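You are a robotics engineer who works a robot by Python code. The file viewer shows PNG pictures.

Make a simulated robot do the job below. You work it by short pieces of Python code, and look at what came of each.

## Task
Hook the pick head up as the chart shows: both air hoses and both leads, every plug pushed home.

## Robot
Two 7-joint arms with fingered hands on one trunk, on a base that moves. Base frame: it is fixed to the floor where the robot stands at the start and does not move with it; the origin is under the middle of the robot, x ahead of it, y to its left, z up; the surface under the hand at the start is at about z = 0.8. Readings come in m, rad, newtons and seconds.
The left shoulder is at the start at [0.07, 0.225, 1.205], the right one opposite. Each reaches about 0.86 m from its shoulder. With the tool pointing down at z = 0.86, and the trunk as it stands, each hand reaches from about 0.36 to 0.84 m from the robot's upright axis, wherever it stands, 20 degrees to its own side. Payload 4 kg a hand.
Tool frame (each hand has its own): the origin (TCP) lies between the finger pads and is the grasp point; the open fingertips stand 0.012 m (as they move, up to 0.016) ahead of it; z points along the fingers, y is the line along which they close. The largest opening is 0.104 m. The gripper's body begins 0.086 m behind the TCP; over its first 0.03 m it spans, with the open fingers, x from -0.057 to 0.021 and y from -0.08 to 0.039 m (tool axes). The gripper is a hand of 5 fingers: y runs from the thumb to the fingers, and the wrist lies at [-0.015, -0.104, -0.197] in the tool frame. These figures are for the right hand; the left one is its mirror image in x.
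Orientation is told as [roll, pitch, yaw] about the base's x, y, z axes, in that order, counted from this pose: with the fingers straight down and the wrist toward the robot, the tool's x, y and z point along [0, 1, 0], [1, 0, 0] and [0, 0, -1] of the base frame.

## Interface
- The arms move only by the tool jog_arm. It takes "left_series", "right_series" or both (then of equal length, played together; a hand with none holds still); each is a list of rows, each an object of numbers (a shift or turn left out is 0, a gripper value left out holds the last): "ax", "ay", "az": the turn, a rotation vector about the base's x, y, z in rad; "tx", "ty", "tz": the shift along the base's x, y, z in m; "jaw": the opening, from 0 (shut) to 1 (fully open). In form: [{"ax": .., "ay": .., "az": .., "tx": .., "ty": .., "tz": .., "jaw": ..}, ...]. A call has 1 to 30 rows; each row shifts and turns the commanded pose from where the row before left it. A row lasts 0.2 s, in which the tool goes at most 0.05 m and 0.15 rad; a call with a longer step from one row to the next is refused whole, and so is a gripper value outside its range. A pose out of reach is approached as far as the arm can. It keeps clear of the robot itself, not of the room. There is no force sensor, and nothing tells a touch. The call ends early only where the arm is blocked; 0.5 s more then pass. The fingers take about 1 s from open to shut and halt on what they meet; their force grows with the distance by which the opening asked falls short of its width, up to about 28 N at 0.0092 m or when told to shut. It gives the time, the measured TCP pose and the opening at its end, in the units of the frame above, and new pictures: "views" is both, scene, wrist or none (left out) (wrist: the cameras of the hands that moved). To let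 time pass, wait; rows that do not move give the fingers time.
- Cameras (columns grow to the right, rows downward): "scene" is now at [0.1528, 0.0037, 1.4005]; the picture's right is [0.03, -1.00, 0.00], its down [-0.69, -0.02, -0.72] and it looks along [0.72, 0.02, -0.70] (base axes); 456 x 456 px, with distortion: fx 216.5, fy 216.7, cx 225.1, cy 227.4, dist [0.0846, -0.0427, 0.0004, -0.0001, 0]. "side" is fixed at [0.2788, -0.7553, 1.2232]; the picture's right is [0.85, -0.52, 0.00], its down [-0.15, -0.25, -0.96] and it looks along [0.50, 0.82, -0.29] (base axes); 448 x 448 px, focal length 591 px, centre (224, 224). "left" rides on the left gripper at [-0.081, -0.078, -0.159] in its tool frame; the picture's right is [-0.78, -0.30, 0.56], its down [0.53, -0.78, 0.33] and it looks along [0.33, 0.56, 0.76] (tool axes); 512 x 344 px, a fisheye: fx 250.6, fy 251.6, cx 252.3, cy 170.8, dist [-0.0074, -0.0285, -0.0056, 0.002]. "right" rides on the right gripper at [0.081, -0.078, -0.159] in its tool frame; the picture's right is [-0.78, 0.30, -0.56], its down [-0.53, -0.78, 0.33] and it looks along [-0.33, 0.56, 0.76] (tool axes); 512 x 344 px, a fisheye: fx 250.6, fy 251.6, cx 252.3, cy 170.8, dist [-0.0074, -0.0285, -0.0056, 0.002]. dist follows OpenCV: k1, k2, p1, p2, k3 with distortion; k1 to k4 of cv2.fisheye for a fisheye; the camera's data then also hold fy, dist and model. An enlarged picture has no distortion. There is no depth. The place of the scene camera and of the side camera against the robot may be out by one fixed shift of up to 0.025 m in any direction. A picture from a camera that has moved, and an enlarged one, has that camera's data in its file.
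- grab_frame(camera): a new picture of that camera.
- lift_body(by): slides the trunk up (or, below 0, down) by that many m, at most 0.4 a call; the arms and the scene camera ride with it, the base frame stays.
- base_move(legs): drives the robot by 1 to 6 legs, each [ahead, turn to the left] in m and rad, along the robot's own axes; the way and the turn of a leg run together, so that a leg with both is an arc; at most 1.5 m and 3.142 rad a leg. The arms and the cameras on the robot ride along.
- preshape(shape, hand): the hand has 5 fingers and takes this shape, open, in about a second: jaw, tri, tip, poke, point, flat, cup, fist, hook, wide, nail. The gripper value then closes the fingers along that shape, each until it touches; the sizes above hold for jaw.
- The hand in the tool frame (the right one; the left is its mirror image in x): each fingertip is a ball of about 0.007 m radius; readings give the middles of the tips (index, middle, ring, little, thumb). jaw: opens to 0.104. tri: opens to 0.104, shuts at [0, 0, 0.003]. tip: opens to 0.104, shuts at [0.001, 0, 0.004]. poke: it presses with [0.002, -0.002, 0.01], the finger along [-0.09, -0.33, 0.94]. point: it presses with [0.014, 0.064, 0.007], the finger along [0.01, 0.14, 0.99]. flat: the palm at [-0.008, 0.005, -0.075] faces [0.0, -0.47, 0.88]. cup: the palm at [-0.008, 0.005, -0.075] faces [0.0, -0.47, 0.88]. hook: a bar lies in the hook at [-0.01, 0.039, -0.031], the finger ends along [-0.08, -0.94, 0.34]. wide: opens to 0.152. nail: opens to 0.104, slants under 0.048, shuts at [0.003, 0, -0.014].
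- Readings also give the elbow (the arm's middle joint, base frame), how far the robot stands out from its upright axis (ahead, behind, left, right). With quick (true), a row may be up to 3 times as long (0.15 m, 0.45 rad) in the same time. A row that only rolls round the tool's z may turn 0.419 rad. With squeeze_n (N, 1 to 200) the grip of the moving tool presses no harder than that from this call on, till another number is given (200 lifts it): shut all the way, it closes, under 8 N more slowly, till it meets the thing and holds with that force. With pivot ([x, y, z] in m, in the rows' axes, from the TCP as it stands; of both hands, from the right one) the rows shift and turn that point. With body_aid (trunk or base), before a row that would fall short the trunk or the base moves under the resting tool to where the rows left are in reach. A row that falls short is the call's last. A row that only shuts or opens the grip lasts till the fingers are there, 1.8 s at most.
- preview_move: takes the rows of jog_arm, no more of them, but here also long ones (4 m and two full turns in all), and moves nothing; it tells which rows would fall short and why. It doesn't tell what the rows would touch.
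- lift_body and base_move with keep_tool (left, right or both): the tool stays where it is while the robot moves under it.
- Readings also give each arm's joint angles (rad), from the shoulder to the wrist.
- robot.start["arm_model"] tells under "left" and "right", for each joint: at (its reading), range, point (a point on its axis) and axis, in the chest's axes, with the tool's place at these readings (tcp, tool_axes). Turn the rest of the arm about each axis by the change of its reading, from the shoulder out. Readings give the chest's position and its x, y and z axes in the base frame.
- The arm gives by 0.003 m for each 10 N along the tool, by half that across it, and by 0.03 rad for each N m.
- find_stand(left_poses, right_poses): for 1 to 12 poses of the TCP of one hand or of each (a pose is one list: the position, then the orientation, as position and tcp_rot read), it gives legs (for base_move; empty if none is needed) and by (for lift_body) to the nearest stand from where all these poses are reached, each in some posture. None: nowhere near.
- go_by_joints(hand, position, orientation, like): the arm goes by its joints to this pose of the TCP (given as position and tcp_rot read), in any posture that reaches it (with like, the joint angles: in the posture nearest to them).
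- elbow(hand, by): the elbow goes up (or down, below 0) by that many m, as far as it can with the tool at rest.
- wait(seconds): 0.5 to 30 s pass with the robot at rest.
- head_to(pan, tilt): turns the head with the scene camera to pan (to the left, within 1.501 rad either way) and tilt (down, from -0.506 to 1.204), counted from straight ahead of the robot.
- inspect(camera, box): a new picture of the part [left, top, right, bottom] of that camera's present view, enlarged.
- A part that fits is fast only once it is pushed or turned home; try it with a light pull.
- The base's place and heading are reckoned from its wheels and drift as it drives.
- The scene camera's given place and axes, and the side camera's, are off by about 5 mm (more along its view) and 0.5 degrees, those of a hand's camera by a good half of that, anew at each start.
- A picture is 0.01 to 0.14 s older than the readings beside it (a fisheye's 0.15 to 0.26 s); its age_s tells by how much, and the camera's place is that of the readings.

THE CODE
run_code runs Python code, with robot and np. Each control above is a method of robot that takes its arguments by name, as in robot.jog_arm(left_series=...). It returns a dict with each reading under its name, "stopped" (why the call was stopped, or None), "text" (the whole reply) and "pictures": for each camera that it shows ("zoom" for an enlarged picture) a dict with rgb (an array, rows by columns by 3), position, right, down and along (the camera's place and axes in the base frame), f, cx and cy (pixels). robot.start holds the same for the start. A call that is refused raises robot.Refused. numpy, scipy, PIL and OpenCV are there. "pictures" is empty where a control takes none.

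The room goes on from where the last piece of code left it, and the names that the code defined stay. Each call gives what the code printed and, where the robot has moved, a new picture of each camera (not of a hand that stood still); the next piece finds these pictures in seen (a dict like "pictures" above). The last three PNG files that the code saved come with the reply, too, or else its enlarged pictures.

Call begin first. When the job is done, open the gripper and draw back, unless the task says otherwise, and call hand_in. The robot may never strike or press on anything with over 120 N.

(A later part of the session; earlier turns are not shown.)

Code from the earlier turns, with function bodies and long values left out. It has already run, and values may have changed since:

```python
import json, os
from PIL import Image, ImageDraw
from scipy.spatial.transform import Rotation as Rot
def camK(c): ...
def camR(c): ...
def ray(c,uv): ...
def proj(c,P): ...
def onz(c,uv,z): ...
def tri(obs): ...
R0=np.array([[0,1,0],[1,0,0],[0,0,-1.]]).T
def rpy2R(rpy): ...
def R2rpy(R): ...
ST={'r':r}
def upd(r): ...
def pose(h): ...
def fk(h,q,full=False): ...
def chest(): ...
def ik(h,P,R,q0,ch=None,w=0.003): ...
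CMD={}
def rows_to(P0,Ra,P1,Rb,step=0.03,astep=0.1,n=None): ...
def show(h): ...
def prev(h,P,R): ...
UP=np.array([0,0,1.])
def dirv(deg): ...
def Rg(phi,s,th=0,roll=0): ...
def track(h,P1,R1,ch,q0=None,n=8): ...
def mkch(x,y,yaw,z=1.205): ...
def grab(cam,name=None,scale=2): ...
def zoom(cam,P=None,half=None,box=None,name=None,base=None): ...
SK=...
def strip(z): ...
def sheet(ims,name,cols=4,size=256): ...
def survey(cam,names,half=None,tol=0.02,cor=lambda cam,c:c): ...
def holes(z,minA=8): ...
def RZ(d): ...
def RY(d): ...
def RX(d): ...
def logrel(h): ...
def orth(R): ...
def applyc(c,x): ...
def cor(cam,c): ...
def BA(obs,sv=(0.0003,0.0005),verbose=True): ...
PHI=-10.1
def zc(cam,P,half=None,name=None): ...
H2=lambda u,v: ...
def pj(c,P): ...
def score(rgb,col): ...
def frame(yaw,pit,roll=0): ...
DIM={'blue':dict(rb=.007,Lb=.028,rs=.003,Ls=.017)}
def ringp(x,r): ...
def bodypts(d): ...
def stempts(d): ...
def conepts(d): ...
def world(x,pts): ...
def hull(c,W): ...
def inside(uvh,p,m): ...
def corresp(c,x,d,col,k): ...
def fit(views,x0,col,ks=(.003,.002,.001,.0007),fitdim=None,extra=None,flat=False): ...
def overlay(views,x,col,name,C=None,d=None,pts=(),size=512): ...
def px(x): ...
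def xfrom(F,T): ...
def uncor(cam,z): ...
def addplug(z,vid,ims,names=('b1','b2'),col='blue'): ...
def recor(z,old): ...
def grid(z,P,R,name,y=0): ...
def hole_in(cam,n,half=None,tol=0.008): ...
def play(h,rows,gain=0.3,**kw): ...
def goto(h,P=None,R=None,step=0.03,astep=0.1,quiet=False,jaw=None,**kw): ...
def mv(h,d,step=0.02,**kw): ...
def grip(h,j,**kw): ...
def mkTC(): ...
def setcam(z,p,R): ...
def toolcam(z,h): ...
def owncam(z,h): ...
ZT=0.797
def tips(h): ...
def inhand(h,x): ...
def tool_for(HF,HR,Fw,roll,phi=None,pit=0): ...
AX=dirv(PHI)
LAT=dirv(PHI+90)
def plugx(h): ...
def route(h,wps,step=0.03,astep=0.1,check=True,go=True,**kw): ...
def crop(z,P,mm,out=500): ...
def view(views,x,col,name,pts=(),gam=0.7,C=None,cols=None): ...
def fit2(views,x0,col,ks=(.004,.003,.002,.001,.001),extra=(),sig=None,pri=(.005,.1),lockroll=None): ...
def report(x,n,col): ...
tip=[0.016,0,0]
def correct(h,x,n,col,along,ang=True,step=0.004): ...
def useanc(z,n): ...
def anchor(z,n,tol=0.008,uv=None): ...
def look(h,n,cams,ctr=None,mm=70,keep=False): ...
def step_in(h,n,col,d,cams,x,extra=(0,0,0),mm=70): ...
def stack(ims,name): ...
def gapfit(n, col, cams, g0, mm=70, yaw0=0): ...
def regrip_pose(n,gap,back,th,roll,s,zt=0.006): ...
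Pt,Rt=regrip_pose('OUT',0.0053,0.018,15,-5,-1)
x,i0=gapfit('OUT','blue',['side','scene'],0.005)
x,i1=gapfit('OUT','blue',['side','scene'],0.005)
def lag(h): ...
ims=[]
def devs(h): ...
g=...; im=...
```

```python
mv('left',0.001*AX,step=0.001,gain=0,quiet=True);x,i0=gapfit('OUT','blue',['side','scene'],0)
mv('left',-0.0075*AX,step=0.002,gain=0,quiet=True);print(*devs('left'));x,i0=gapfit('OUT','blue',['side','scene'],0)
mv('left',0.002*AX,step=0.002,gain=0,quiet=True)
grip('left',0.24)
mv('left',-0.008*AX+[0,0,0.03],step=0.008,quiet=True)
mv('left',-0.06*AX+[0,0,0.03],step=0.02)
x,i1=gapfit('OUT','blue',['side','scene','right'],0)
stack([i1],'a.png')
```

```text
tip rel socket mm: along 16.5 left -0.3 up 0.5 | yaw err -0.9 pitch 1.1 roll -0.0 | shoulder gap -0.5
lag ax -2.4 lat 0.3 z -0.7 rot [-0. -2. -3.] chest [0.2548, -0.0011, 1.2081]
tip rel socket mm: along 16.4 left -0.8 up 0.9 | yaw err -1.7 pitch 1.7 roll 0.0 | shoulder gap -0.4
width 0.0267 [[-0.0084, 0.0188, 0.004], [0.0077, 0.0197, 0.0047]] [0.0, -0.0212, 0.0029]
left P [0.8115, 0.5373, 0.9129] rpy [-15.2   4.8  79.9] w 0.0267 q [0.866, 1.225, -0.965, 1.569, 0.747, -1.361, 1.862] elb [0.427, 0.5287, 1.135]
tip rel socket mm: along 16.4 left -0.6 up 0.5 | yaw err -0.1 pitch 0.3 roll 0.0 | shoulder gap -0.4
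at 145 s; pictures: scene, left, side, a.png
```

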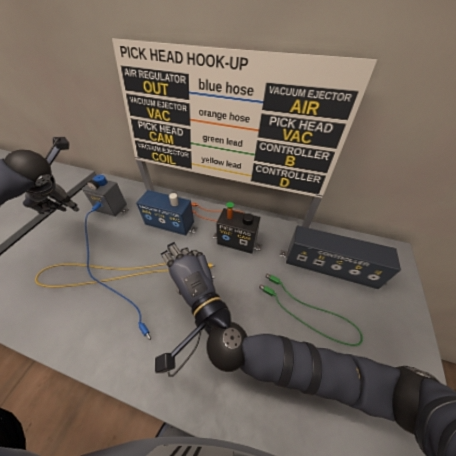

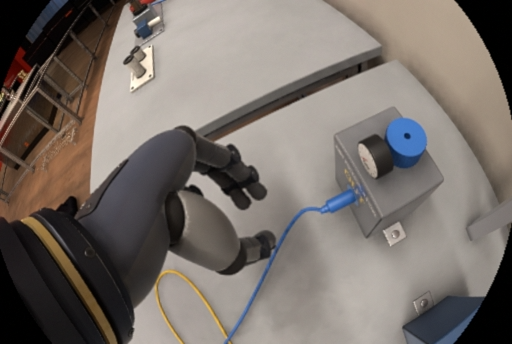

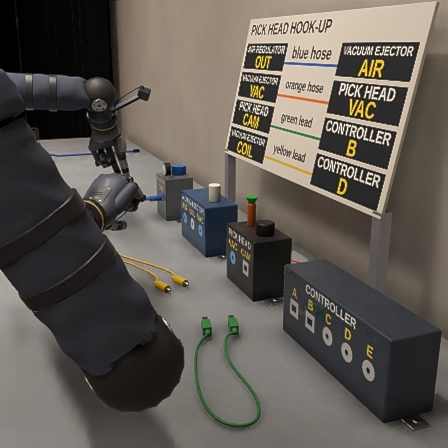

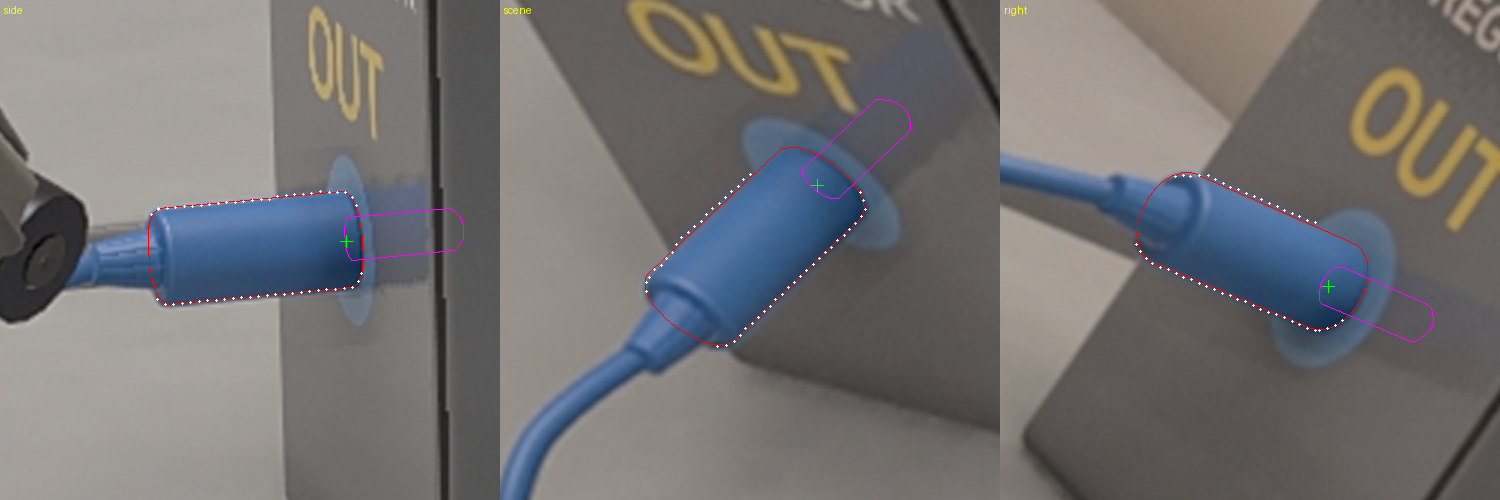

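```python
route('right',[([0.71,0.03,0.97],RZ(35)@RY(-50)@R0)])
c=cor('scene',robot.grab_frame(camera='scene')['pictures']['scene'])
def plug_from_scene(c,uvE,uvT,col,z=None):
    z=z or ZT+DIM[col].get('rb',0.005);E=onz(c,uvE,z);T=onz(c,uvT,z);a=(T-E)/np.linalg.norm(T-E)
    return np.r_[T-DIM[col]['Ls']*a,np.arctan2(a[1],a[0]),0,0]
x0=plug_from_scene(c,(141,323),(150,340),'blue');print(px(x0))
z=zc('scene',x0[:3])
xb,d,C,e=fit([z],x0,'blue',ks=(.006,.004,.002,.001),flat=True)
def todeck(z,x,zz):
    o=z['position'];x=x.copy();x[:3]=o+(x[:3]-o)*(zz-o[2])/(x[2]-o[2]);return x
xb=todeck(z,xb,ZT+0.00675);print(px(xb),e)
view([crop(z,xb[:3],140)],xb,'blue','a.png',C=None)
ph=np.degrees(xb[3]);Rp=Rg(ph,-1,8);G=xb[:3]-0.018*dirv(ph)
for dz in(0,0.08,0.15):
    cp,cR_=chest();q,e=track('left',np.r_[G[:2],0.81],Rp,(cp+[0,0,dz],cR_),np.array(ST['r']['left_joint angles']));print(dz,q.round(2),e,fk('left',q,True)[2][3]+cp+[0,0,dz])
route('left',[([0.68,0.36,0.95],Rg(-70,-1,8)),(np.r_[G[:2],0.87],Rp),(np.r_[G[:2],0.81],Rp)],go=False)
```

```text
right P [0.7104, 0.0296, 0.9691] rpy [ -0.1 -50.   35.1] w 0.0273 q [0.616, 0.658, -1.332, 2.251, -0.621, -0.848, 1.339] elb [0.4847, -0.4119, 0.9888]
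F [0.5296 0.2142 0.8038] yaw -132.1 pitch 0.0 roll 0.0
F [0.5299 0.2145 0.8038] yaw -128.1 pitch -0.0 roll 0.0 0.049199621210556814
0 [ 0.47  1.49 -1.37  2.36  0.45 -0.43  0.73] 5.340696650306228e-05 [0.3484 0.5511 1.1689]
0.08 [ 0.5   1.32 -1.56  2.14  0.12 -0.34  0.98] 4.848486672812206e-05 [0.3724 0.5387 1.2003]
0.15 [ 0.44  1.17 -1.59  1.91 -0.18 -0.26  1.23] 3.1973090866975925e-05 [0.386  0.52   1.2253]
at 146 s; pictures: scene, right, side, a.png
```

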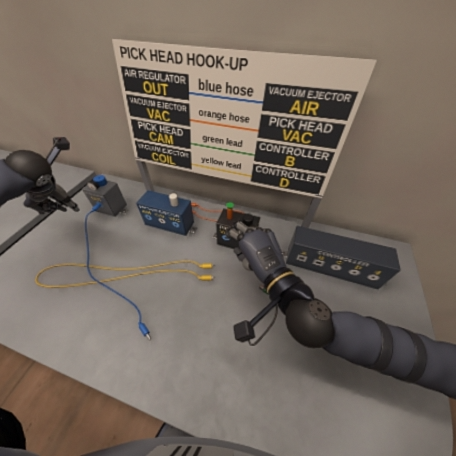

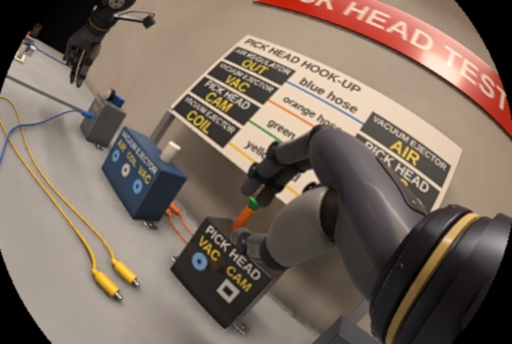

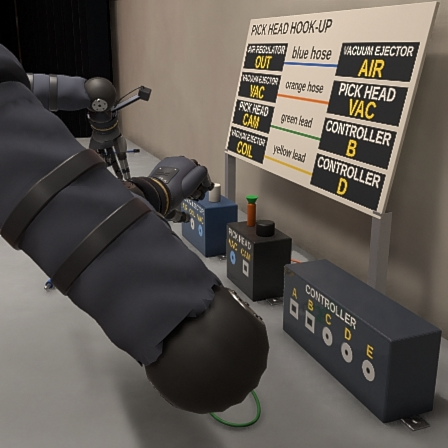

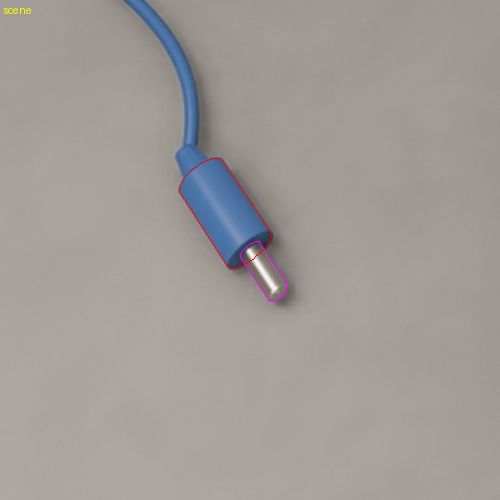

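```python
SIDE={'left':-1,'right':1}
def axh(col): return DIM[col]['rb'] if 'rb' in DIM[col] else DIM[col]['h']/2
def ownfit(h,x,col,mm=80):
    z=crop(owncam(zc(h,x[:3]-0.01*dirv(np.degrees(x[3])),50),h),x[:3]-0.01*dirv(np.degrees(x[3])),mm)
    x1,d,C,e=fit([z],x,col,ks=(.005,.003,.002,.001),flat=True);x1=todeck(z,x1,ZT+axh(col));print('own',px(x1),len(C[0]))
    return x1,z
def pickpose(h,x,th,back,zt):
    ph=np.degrees(x[3]);R=Rg(ph,SIDE[h],th);G=x[:3]-(back+0.008*np.sin(np.radians(th)))*dirv(ph)
    return np.r_[G[:2],zt],R
def approach(h,x,col,th=8,back=0.018,zt=0.8125):
    P,R=pickpose(h,x,th,back,0.84);goto(h,P,R,step=0.015,quiet=True);logrel(h)
    x,z=ownfit(h,x,col)
    P,R=pickpose(h,x,th,back,zt+0.005);goto(h,P,R,step=0.008,quiet=True);logrel(h);mkTC()
    x,z=ownfit(h,x,col)
    P,R=pickpose(h,x,th,back,zt);goto(h,P,R,step=0.004,gain=0)
    return x
route('left',[([0.68,0.36,0.95],Rg(-70,-1,8)),(np.r_[G[:2],0.88],Rp)])
xb=approach('left',xb,'blue')
x1,z=ownfit('left',xb,'blue')
view([z,crop(zc('side',xb[:3]),xb[:3],90)],xb,'blue','a.png',pts=tips('left'))
```

```text
NOT MOVED: left hand would fall short: row 12 (row 12: joint 4 at its end (1 is at the shoulder); short by 0.019 m and 0.087 rad; the last pose is in reach with the trunk moved by 0.05 m; with body_aid the robot looks for a place from which the rows are in reach)
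left fingertips at the last pose, as now bent (base frame): [[0.55, 0.209, 0.877], [0.561, 0.222, 0.875], [0.556, 0.258, 0.931], [0.562, 0.268, 0.936], [0.524, 0.241, 0.877]]
own F [0.5314 0.2158 0.8038] yaw -128.8 pitch -0.0 roll 0.0 43
own F [0.5315 0.2158 0.8038] yaw -128.6 pitch -0.0 roll 0.0 50
left P [0.5433, 0.2302, 0.8128] rpy [ -8.   -0.3 -38.4] w 0.0268 q [0.325, 1.494, -1.204, 2.361, 0.51, -0.424, 0.67] elb [0.3467, 0.5511, 1.1699]
own F [0.5303 0.2155 0.8038] yaw -128.4 pitch -0.0 roll -0.0 50
at 154 s; pictures: scene, left, side, a.png
```

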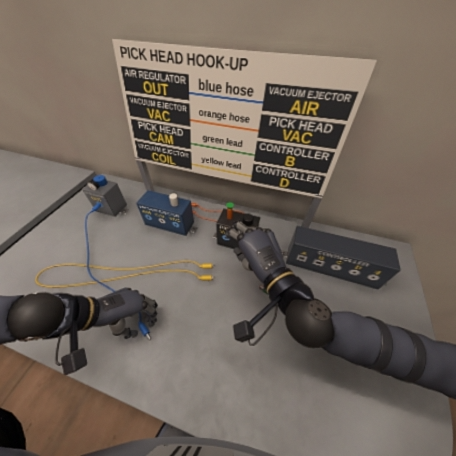

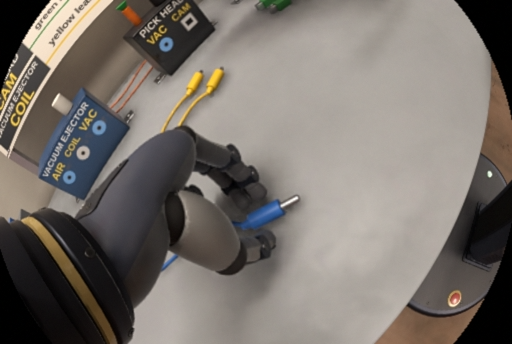

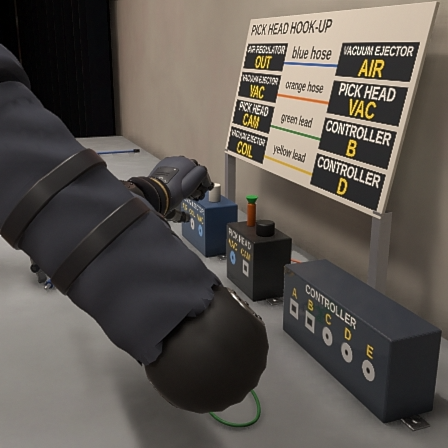

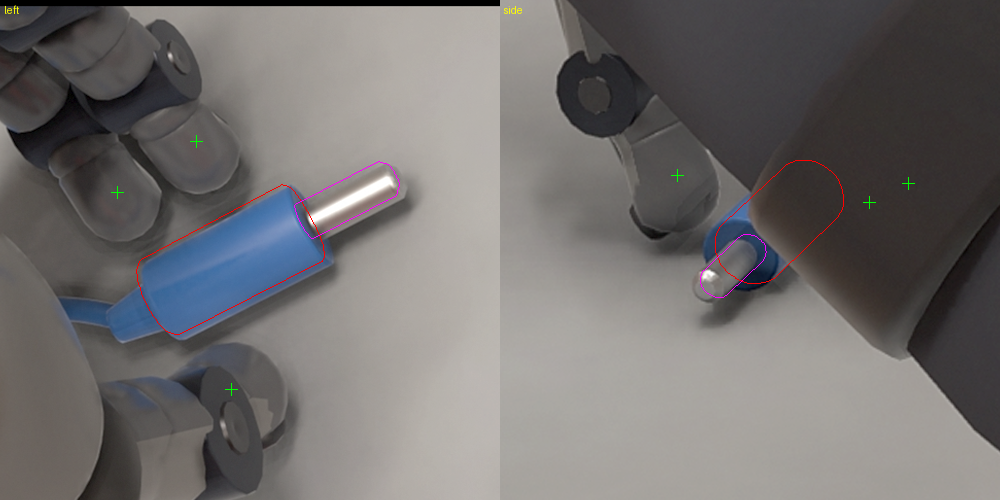

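```python
_route=route
def route(h,wps,**kw):
    if not _route(h,wps,**kw): raise RuntimeError('route failed')
P,R=pickpose('left',x1,8,0.018,0.812);goto('left',P,R,step=0.004,gain=0,quiet=True)
grip('left',0.0,squeeze_n=20)
HF,HR=inhand('left',x1)
mv('left',[0,0,0.025],step=0.007,gain=0)
def refit_hand(h,col,mm=70):
    x0=plugx(h);z=crop(owncam(zc(h,x0[:3]),h),x0[:3],mm);z['anch']=True
    x,VV,C,sh=fit2([z],x0,col,ks=(.003,.002,.001),pri=(.002,.04));print('in hand',inhand(h,x)[0],inhand(h,x)[1][:,0]);return x,z,C
x,z,C=refit_hand('left','blue');HF,HR=inhand('left',x)
Pt,Rt=tool_for(HF,HR,SK['AIR']-0.04*AX,-5)
route('left',[([0.62,0.27,0.87],Rg(-95,-1,8)),([0.72,0.33,0.88],Rg(-40,-1,8)),(Pt+[-0.02,0,0.015],Rt),(Pt,Rt)])
route('right',[([0.68,0.10,0.94],RZ(35)@RY(-55)@R0)])
V=look('left','AIR',['side','scene','right','left'],SK['AIR']-0.03*AX,mm=90)
view(V,plugx('left'),'blue','a.png',pts=[SK['AIR']])
```

```text
width 0.0101 [[-0.0087, 0.0106, 0.0037], [0.0095, 0.0097, 0.0032]] [-0.0012, -0.0111, 0.0022]
left P [0.5421, 0.23, 0.8379] rpy [ -8.   -0.2 -38.4] w 0.0087 q [0.349, 1.552, -1.18, 2.424, 0.579, -0.445, 0.649] elb [0.3403, 0.5546, 1.1873]
in hand [-0.0176 -0.0041  0.0085] [-0.9845 -0.0202  0.1742]
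left P [0.8063, 0.3494, 0.8514] rpy [-10.   5.  81.] w 0.006 q [0.784, 0.838, -0.965, 1.707, 0.513, -1.759, 2.117] elb [0.4972, 0.4576, 1.0516]
right P [0.6802, 0.1004, 0.9398] rpy [  0.1 -55.   35. ] w 0.0273 q [0.475, 0.426, -1.391, 2.094, -0.93, -0.873, 1.389] elb [0.4704, -0.3446, 0.9358]
anchor side AIR [-0.2 -0. ]
anchor scene AIR [ 0.  -0.4]
anchor right AIR [2.4 0.1]
at 164 s; pictures: scene, right, left, side, a.png
```

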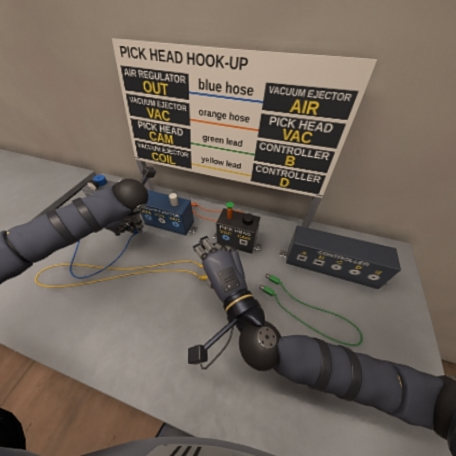

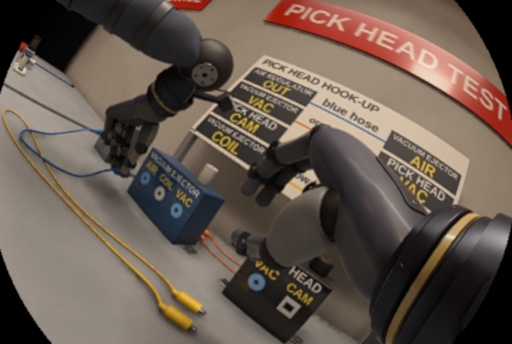

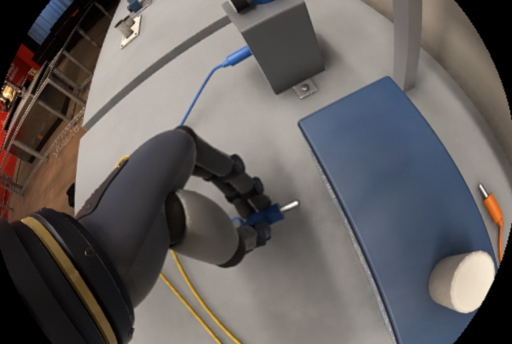

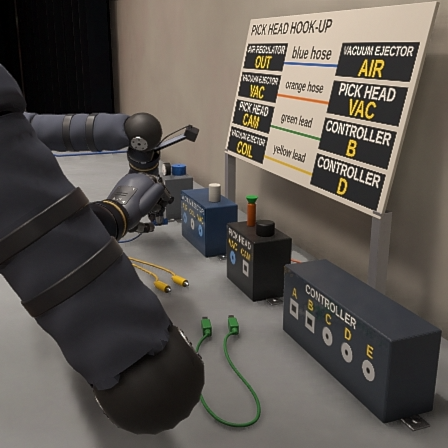

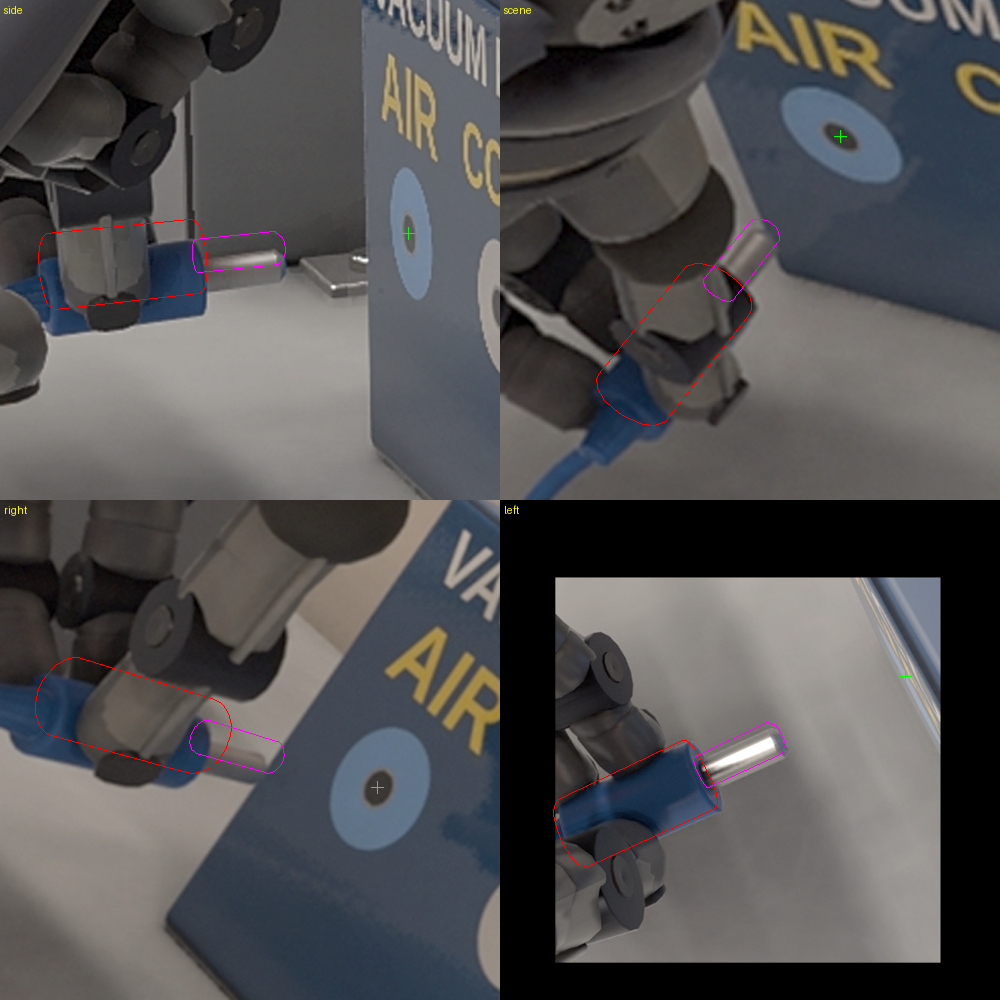

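```python
x0=plugx('left');x0[2]-=0.0035
x,VV,C,sh=fit2(V,x0,'blue',extra=[(0,(285,264),tip)],ks=(.002,.0015,.001));report(x,'AIR','blue');print(inhand('left',x)[0],sh*1000)
HF,HR=inhand('left',x)
r=upd(robot.jog_arm(left_series=[{'jaw':0.0}],squeeze_n=9))
correct('left',x,'AIR','blue',-0.005)
def measure(h,n,col,cams,ctr_back=0.02,mm=70,keep=False,name='a.png',extra=(),pri=(.003,.05)):
    global HF,HR,V
    V=look(h,n,cams,SK[n]-ctr_back*AX,mm=mm,keep=keep)
    x,VV,C,sh=fit2(V,plugx(h),col,ks=(.003,.002,.0015,.001),pri=pri,extra=extra)
    report(x,n,col);HF,HR=inhand(h,x);print('HF',HF,'w',ST['r'][h+'_grip_width'],'shifts',(sh*1000).round(1).tolist())
    view(VV,x,col,name,pts=[SK[n]],C=C);return x
x=measure('left','AIR','blue',['side','scene','right'])
```

```text
tip rel socket mm: along -23.7 left 1.1 up -3.7 | yaw err -3.5 pitch 2.6 roll -5.0 | shoulder gap 39.6
[-0.0172 -0.0018  0.0125] [[ 0.0563  0.0745]
 [ 0.0084  0.0262]
 [-0.003  -0.1059]
 [ 0.1753  1.5968]]
no anchor side
no anchor scene
anchor right AIR [ 2.1 -0.4]
tip rel socket mm: along -7.0 left -0.7 up -1.4 | yaw err -1.6 pitch -0.2 roll -5.0 | shoulder gap 23.0
HF [-0.0151 -0.0018  0.0136] w 0.0059 shifts [[1.6, -0.1], [1.7, -1.1], [-0.0, -0.0]]
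at 166 s; pictures: scene, left, side, a.png
```

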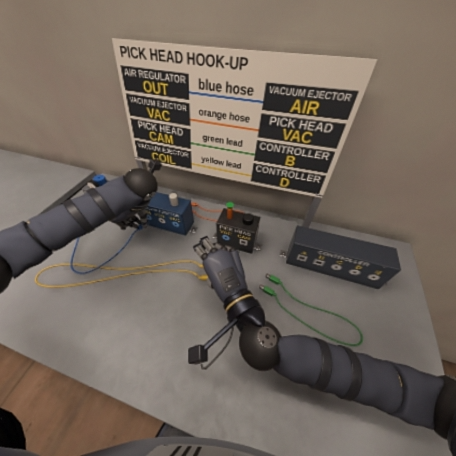

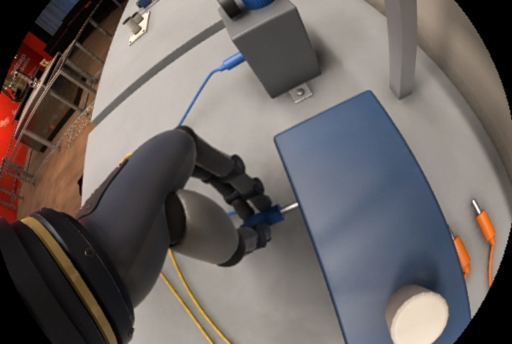

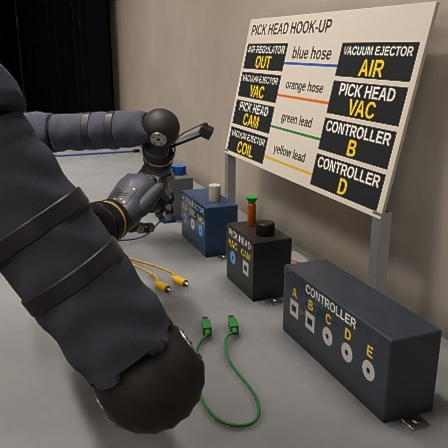

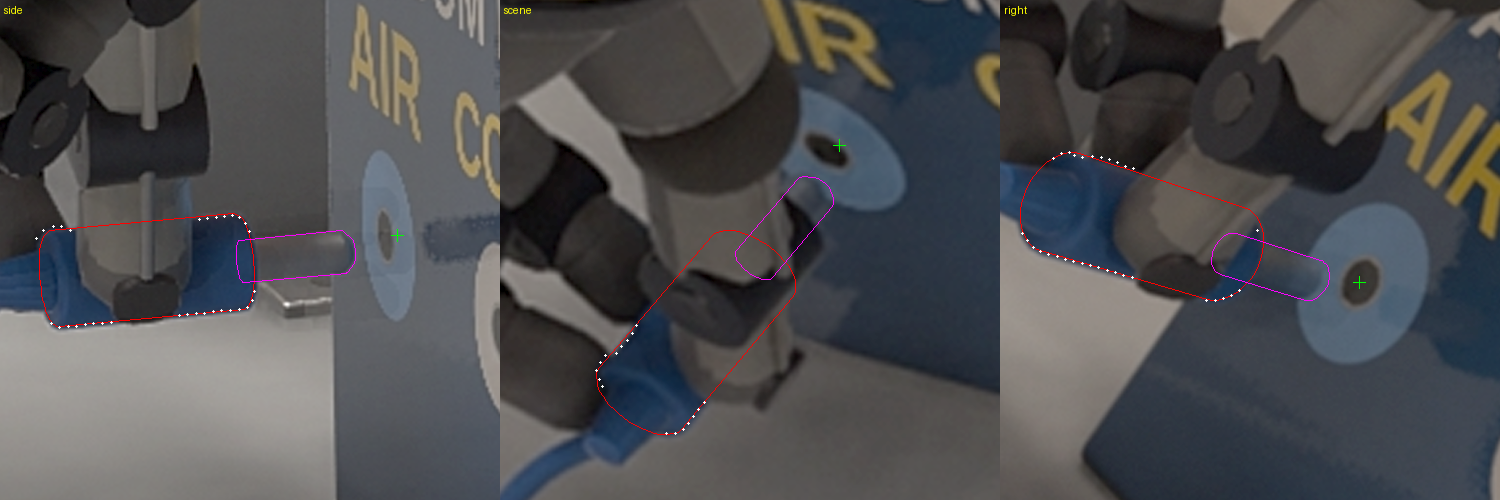

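```python
_anchor=anchor
def anchor(z,n,**k):
    d=_anchor(z,n,**k)
    if not d['anch'] and z['cam'] in('side','scene'): d=useanc(z,n)
    return d
x=measure('left','AIR','blue',['side','scene','right'])
correct('left',x,'AIR','blue',-0.003)
x=measure('left','AIR','blue',['side','scene','right'])
```

```text
no anchor side
no anchor scene
anchor right AIR [ 2.1 -0.4]
tip rel socket mm: along -5.4 left -0.4 up -1.5 | yaw err 0.4 pitch -0.7 roll -5.0 | shoulder gap 21.4
HF [-0.0166 -0.0022  0.0138] w 0.0059 shifts [[0.0, 0.0], [0.0, 0.0], [0.0, -0.1]]
no anchor side
no anchor scene
anchor right AIR [ 2.6 -0.5]
tip rel socket mm: along -3.2 left -0.8 up 0.2 | yaw err -2.1 pitch -0.1 roll -5.0 | shoulder gap 19.2
HF [-0.0164 -0.0024  0.0135] w 0.0059 shifts [[-0.0, 0.0], [-0.0, -0.0], [0.0, -0.0]]
at 166 s; pictures: scene, side, a.png
```

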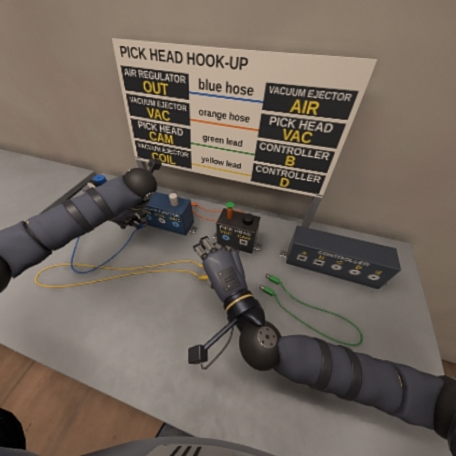

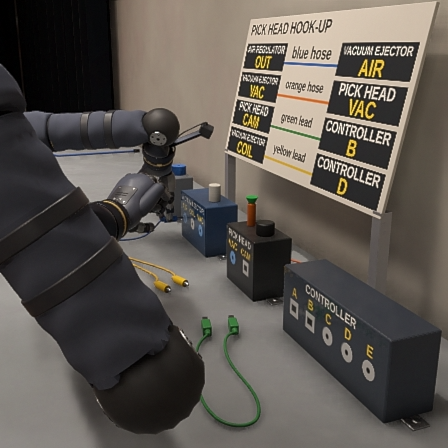

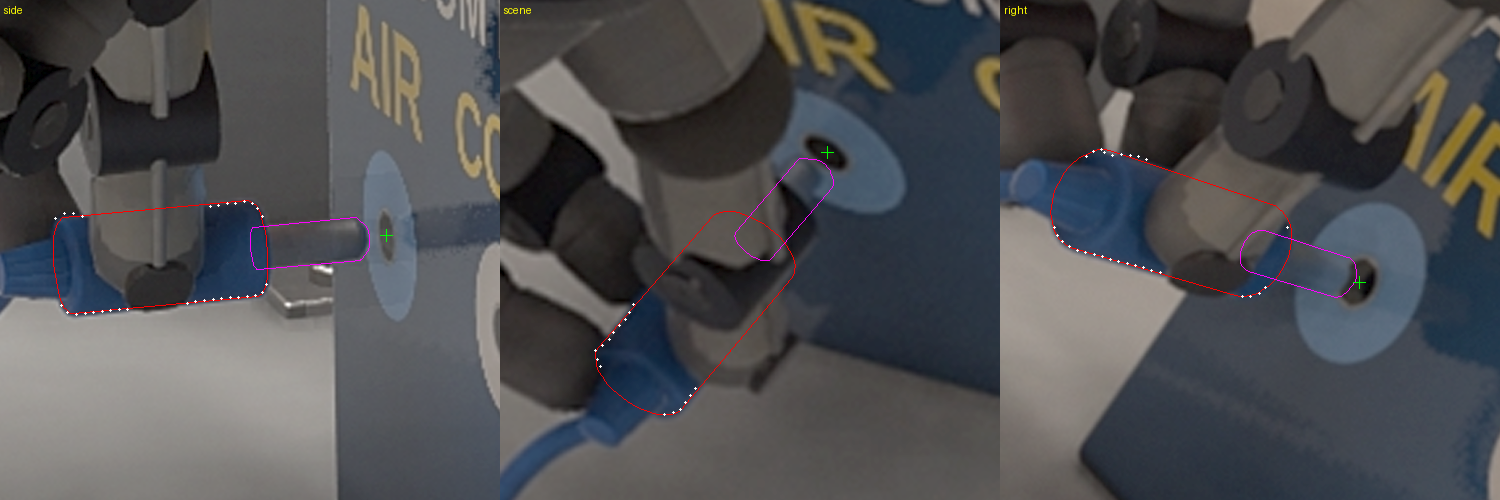

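```python
mv('left',0.007*AX+0.0005*LAT,step=0.002,gain=0,quiet=True);print(*devs('left'))
x,i0=gapfit('AIR','blue',['side','scene','right'],[0.012,0.015])
g=-(x[:3]-SK['AIR'])@AX
if g<0.0145:
    mv('left',0.007*AX,step=0.002,gain=0,quiet=True);print(*devs('left'))
    x,i0=gapfit('AIR','blue',['side','scene','right'],[g-0.006,g-0.003])
stack([i0],'a.png')
```

```text
lag ax -0.8 lat 0.5 z 1.8 rot [1. 3. 1.] chest [0.255, -0.0017, 1.2069]
tip rel socket mm: along 3.3 left -1.5 up -0.1 | yaw err -2.9 pitch -0.7 roll -0.0 | shoulder gap 12.7
lag ax 1.0 lat 0.1 z -0.4 rot [4. 5. 1.] chest [0.2548, -0.0016, 1.2069]
tip rel socket mm: along 8.4 left -2.2 up 0.1 | yaw err -3.9 pitch -0.4 roll 0.0 | shoulder gap 7.6
at 169 s; pictures: scene, left, side, a.png
```

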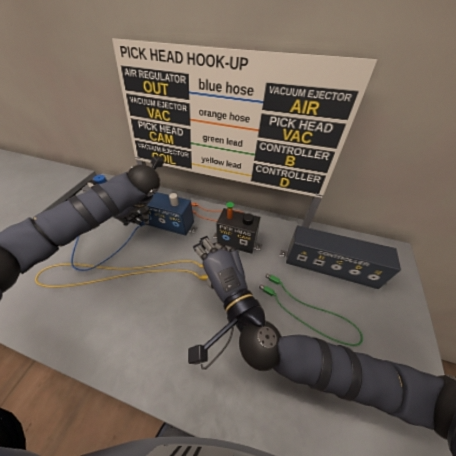

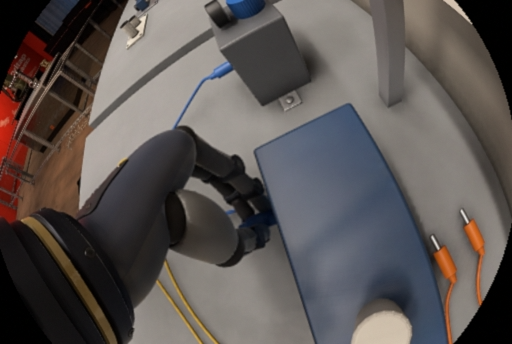

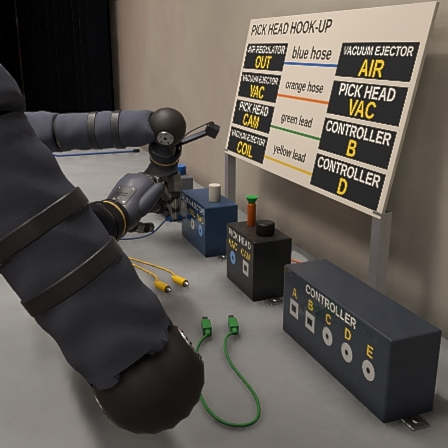

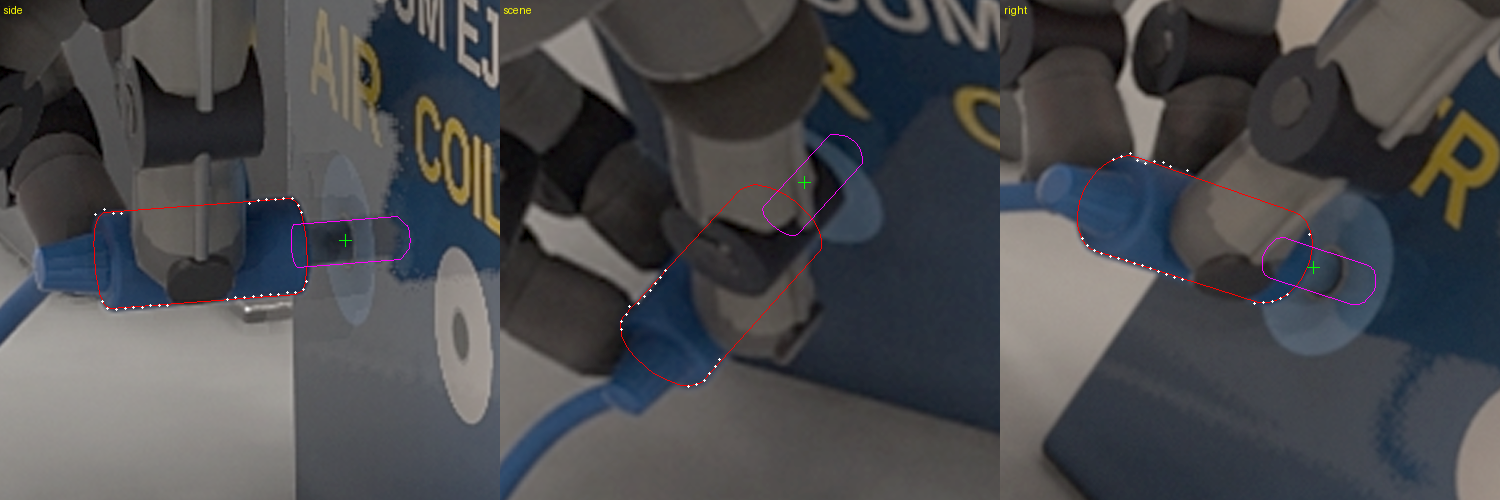

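```python
def gap(x,n): return -(x[:3]-SK[n])@AX
def pushhome(h,n,col,cams,g,maxlag=9.5,nmax=9,stp=0.002):
    for i in range(nmax):
        mv(h,stp*AX,step=0.001,gain=0,quiet=True);print(*devs(h)[:2])
        x,im=gapfit(n,col,cams,[g,max(0,g-0.002),max(0,g-.005)]);g=gap(x,n)
        if g<0.0007 or lag(h)>maxlag: break
    return g,im
mv('left',0.003*AX,step=0.002,gain=0,quiet=True);mv('left',-0.002*AX,step=0.002,gain=0,quiet=True)
grip('left',0.2)
x,i0=gapfit('AIR','blue',['side','scene'],[0.006]);g=gap(x,'AIR')
Pt,Rt=regrip_pose('AIR',g,0.018,15,-5,-1,zt=0.005)
goto('left',Pt,Rt,step=0.003,astep=0.04,gain=0.3)
grip('left',0.0,squeeze_n=25)
x,i0=gapfit('AIR','blue',['side','scene'],[g]);g=gap(x,'AIR')
g,i1=pushhome('left','AIR','blue',['side','scene'],g)
stack([i0,i1],'a.png')
```

```text
width 0.0212 [[-0.0089, 0.0164, 0.003], [0.0089, 0.0184, 0.0036]] [-0.0008, -0.0181, 0.0032]
tip rel socket mm: along 10.0 left -0.4 up 0.0 | yaw err -0.7 pitch 0.7 roll 0.0 | shoulder gap 6.0
left P [0.8387, 0.3408, 0.8518] rpy [-14.7   5.3  80.2] w 0.0212 q [0.792, 0.789, -0.953, 1.646, 0.456, -1.682, 2.124] elb [0.5057, 0.4476, 1.0457]
width 0.0066 [[-0.0081, 0.0112, 0.0034], [0.0107, 0.0092, 0.0032]] [0.0006, -0.0114, 0.0026]
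tip rel socket mm: along 10.5 left 1.4 up 0.0 | yaw err -1.8 pitch -0.0 roll 0.0 | shoulder gap 5.5
lag ax 3.6 lat -0.9 z 1.3 rot [-1.  5.  1.]
tip rel socket mm: along 11.4 left 4.1 up 0.0 | yaw err -0.1 pitch 1.6 roll 0.0 | shoulder gap 4.6
lag ax 4.1 lat -0.8 z 0.8 rot [-1.  7.  1.]
tip rel socket mm: along 11.4 left 4.3 up 0.0 | yaw err -0.5 pitch 2.0 roll 0.0 | shoulder gap 4.6
lag ax 5.7 lat -1.0 z 1.0 rot [1. 8. 2.]
tip rel socket mm: along 10.6 left 1.0 up -0.2 | yaw err -3.2 pitch -0.6 roll 0.0 | shoulder gap 5.4
lag ax 6.8 lat -0.4 z 2.9 rot [-1.  9.  3.]
tip rel socket mm: along 10.7 left 1.3 up -0.2 | yaw err -3.1 pitch -0.2 roll 0.0 | shoulder gap 5.3
lag ax 8.4 lat -0.5 z 3.0 rot [ 1. 10.  4.]
tip rel socket mm: along 10.6 left 1.2 up -0.2 | yaw err -2.3 pitch -0.3 roll -0.0 | shoulder gap 5.3
lag ax 11.0 lat -0.7 z 1.2 rot [ 2. 13.  6.]
tip rel socket mm: along 10.8 left 0.7 up -0.1 | yaw err -4.1 pitch 0.5 roll 0.0 | shoulder gap 5.2
at 179 s; pictures: scene, left, side, a.png
```

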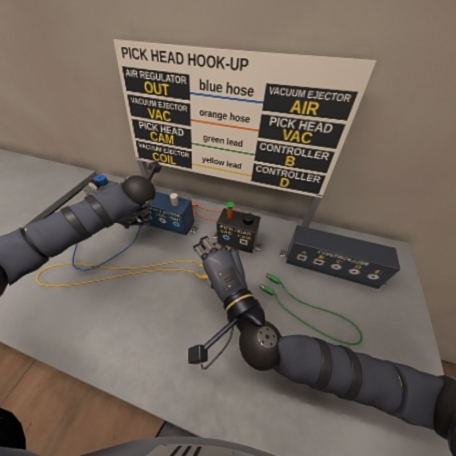

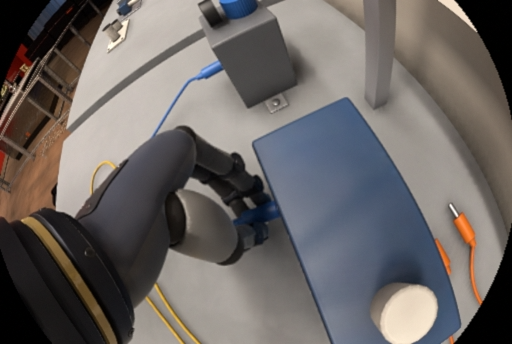

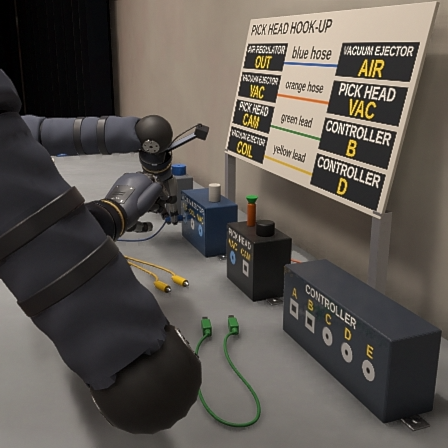

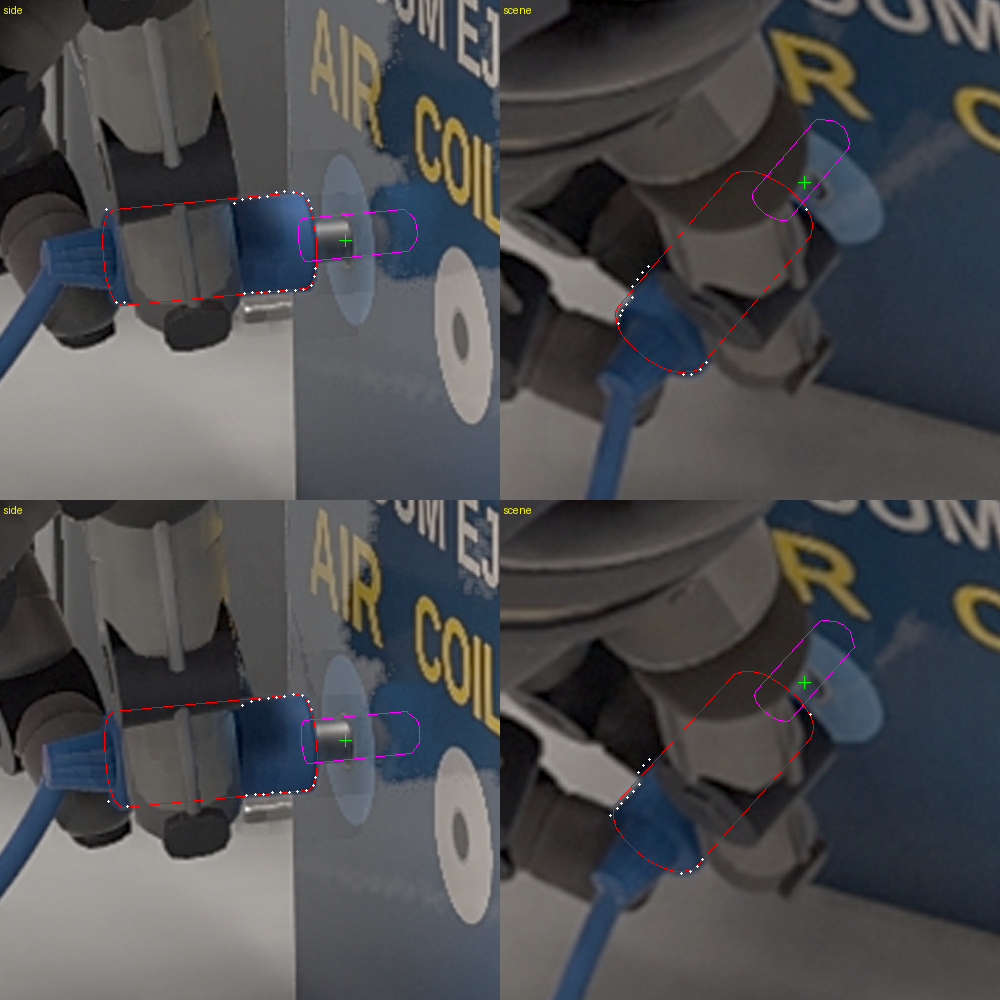

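```python
mv('left',-0.011*AX,step=0.003,gain=0,quiet=True);print(*devs('left'))
grip('left',0.2);print(*devs('left'))
x,i0=gapfit('AIR','blue',['side','scene'],[0.0055]);g=gap(x,'AIR')
Pt,Rt=regrip_pose('AIR',g,0.0155,15,-5,-1,zt=0.008)
goto('left',Pt,Rt,step=0.003,astep=0.04,gain=0.3)
za=crop(zc('left',SK['AIR']-0.02*AX),SK['AIR']-0.02*AX,70)
grip('left',0.0,squeeze_n=25);print(*devs('left'))
x,i1=gapfit('AIR','blue',['side','right'],[g]);g=gap(x,'AIR')
zb=crop(zc('left',SK['AIR']-0.02*AX),SK['AIR']-0.02*AX,70)
view([za,zb],None,'blue','t.png');stack([Image.open('t.png').copy(),i1],'a.png');os.remove('t.png')
```

```text
lag ax 0.7 lat 0.2 z 3.0 rot [-0.  4.  1.] chest [0.2548, -0.0012, 1.2062]
width 0.0224 [[-0.0091, 0.0173, 0.0042], [0.0082, 0.0171, 0.0037]] [-0.0002, -0.0188, 0.0028]
lag ax -1.3 lat -0.4 z 0.8 rot [-2. -0. -2.] chest [0.2555, -0.0011, 1.2074]
tip rel socket mm: along 10.3 left -0.9 up 0.4 | yaw err -2.0 pitch 0.2 roll -0.0 | shoulder gap 5.7
left P [0.8413, 0.34, 0.8554] rpy [-15.    5.2  79.9] w 0.0224 q [0.81, 0.791, -0.97, 1.641, 0.464, -1.679, 2.126] elb [0.5112, 0.4466, 1.0463]
width 0.0064 [[-0.0099, 0.0107, 0.0035], [0.005, 0.0104, 0.0043]] [-0.0012, -0.012, 0.0028]
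lag ax 1.7 lat -1.2 z 0.6 rot [-2.  3.  0.] chest [0.2552, -0.0008, 1.2074]
tip rel socket mm: along 9.8 left -2.6 up 0.8 | yaw err -3.2 pitch 0.8 roll -0.0 | shoulder gap 6.1
at 184 s; pictures: scene, left, side, a.png
```

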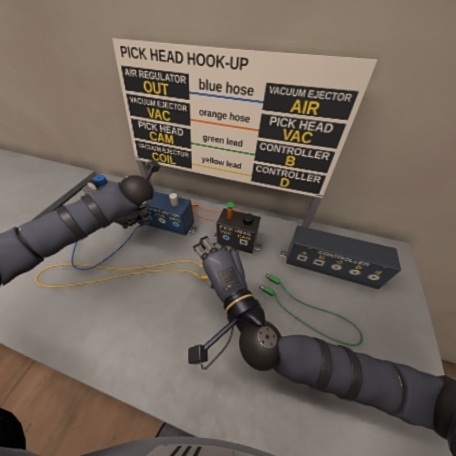

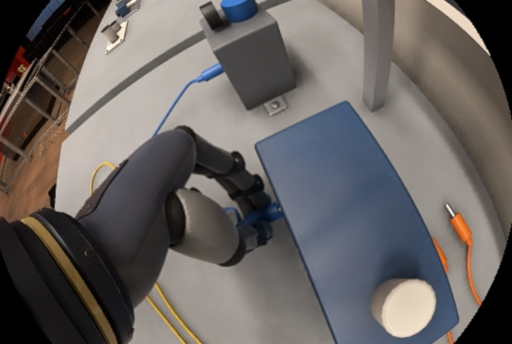

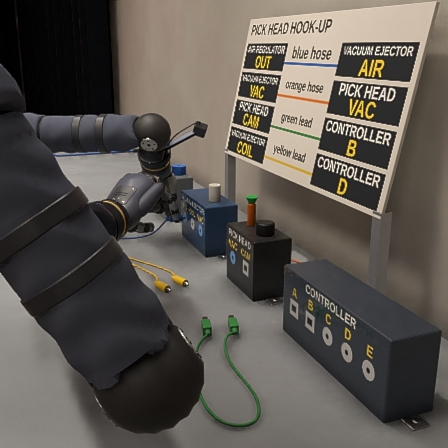

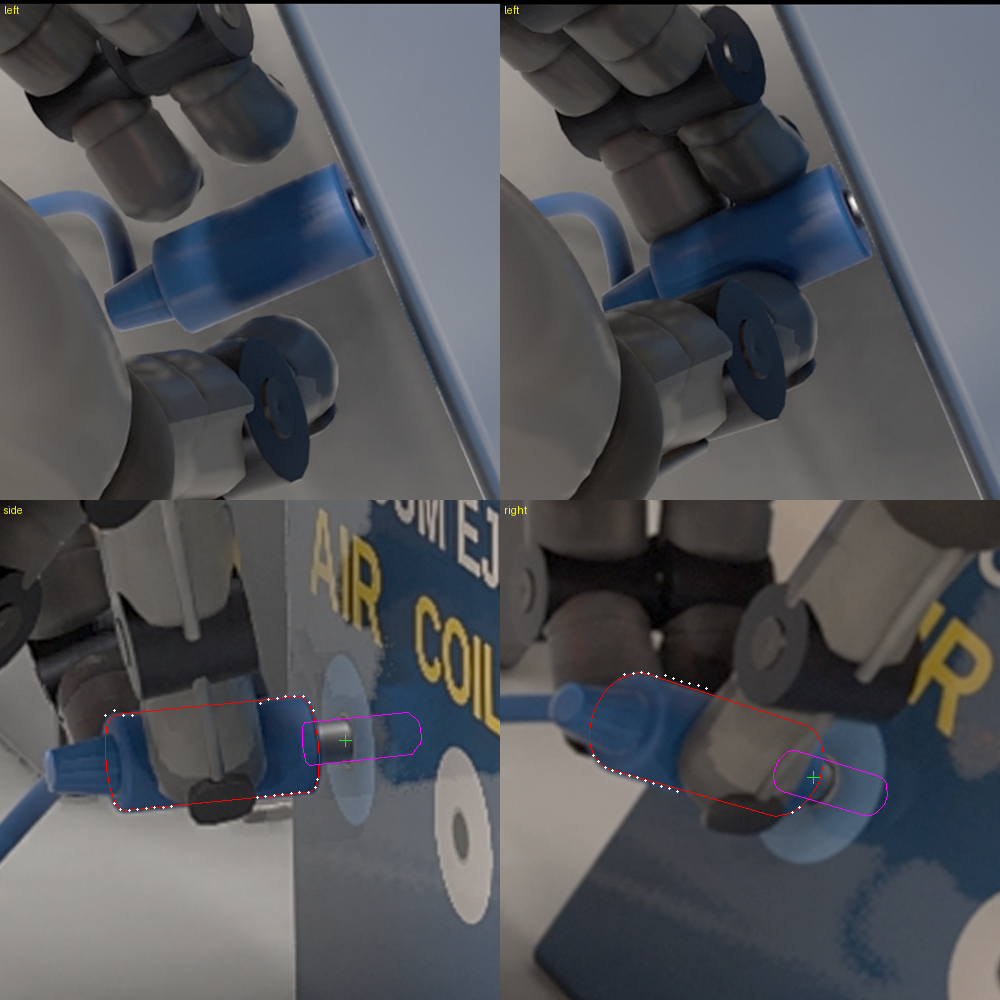

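```python
def wig(h,d,amp=0.0008):
    pts=[np.zeros(3)]+[d*AX*(k+1)/6+amp*(LAT*np.cos(a)+UP*np.sin(a))*(k<5) for k,a in enumerate(np.linspace(0,2*np.pi,6))]
    rows=[dict(zip(('tx','ty','tz'),map(float,b-a))) for a,b in zip(pts[:-1],pts[1:])]
    play(h,rows,gain=0)
def pushhome(h,n,col,cams,g,maxlag=9.5,nmax=9,stp=0.002,amp=0.0008):
    for i in range(nmax):
        wig(h,stp,amp);print(*devs(h)[:2])
        x,im=gapfit(n,col,cams,[g,max(0,g-0.002),max(0,g-.005)]);g=gap(x,n)
        if g<0.0009 or lag(h)>maxlag: break
    return g,im
g,i1=pushhome('left','AIR','blue',['side','scene'],g)
stack([i1],'a.png')
```

```text
lag ax 1.2 lat -1.4 z 1.0 rot [-2.  5.  0.]
tip rel socket mm: along 10.4 left 0.0 up -0.0 | yaw err -1.9 pitch 1.1 roll -0.0 | shoulder gap 5.6
lag ax 3.4 lat 0.1 z -0.8 rot [-2.  4. -3.]
tip rel socket mm: along 10.7 left -1.3 up 0.3 | yaw err -2.4 pitch 0.5 roll 0.0 | shoulder gap 5.2
lag ax 3.7 lat 0.0 z 0.1 rot [-2.  5. -1.]
tip rel socket mm: along 11.6 left -1.3 up 0.3 | yaw err -2.9 pitch 0.6 roll 0.0 | shoulder gap 4.3
lag ax 1.9 lat -1.4 z -0.1 rot [-1.  3.  2.]
tip rel socket mm: along 12.5 left 0.6 up -0.3 | yaw err -1.5 pitch -0.1 roll 0.0 | shoulder gap 3.5
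lag ax 2.7 lat -1.3 z -0.5 rot [-1.  2.  3.]
tip rel socket mm: along 13.0 left 0.1 up -0.1 | yaw err -2.8 pitch 0.3 roll -0.0 | shoulder gap 3.0
lag ax 5.5 lat -0.2 z -1.2 rot [-1.  2.  3.]
tip rel socket mm: along 13.8 left -1.5 up 0.3 | yaw err -5.0 pitch 0.7 roll -0.0 | shoulder gap 2.1
lag ax 4.4 lat -0.7 z -1.2 rot [-0.  7.  5.]
tip rel socket mm: along 15.7 left -0.4 up -0.1 | yaw err -3.5 pitch 0.0 roll -0.0 | shoulder gap 0.3
at 194 s; pictures: scene, left, side, a.png
```

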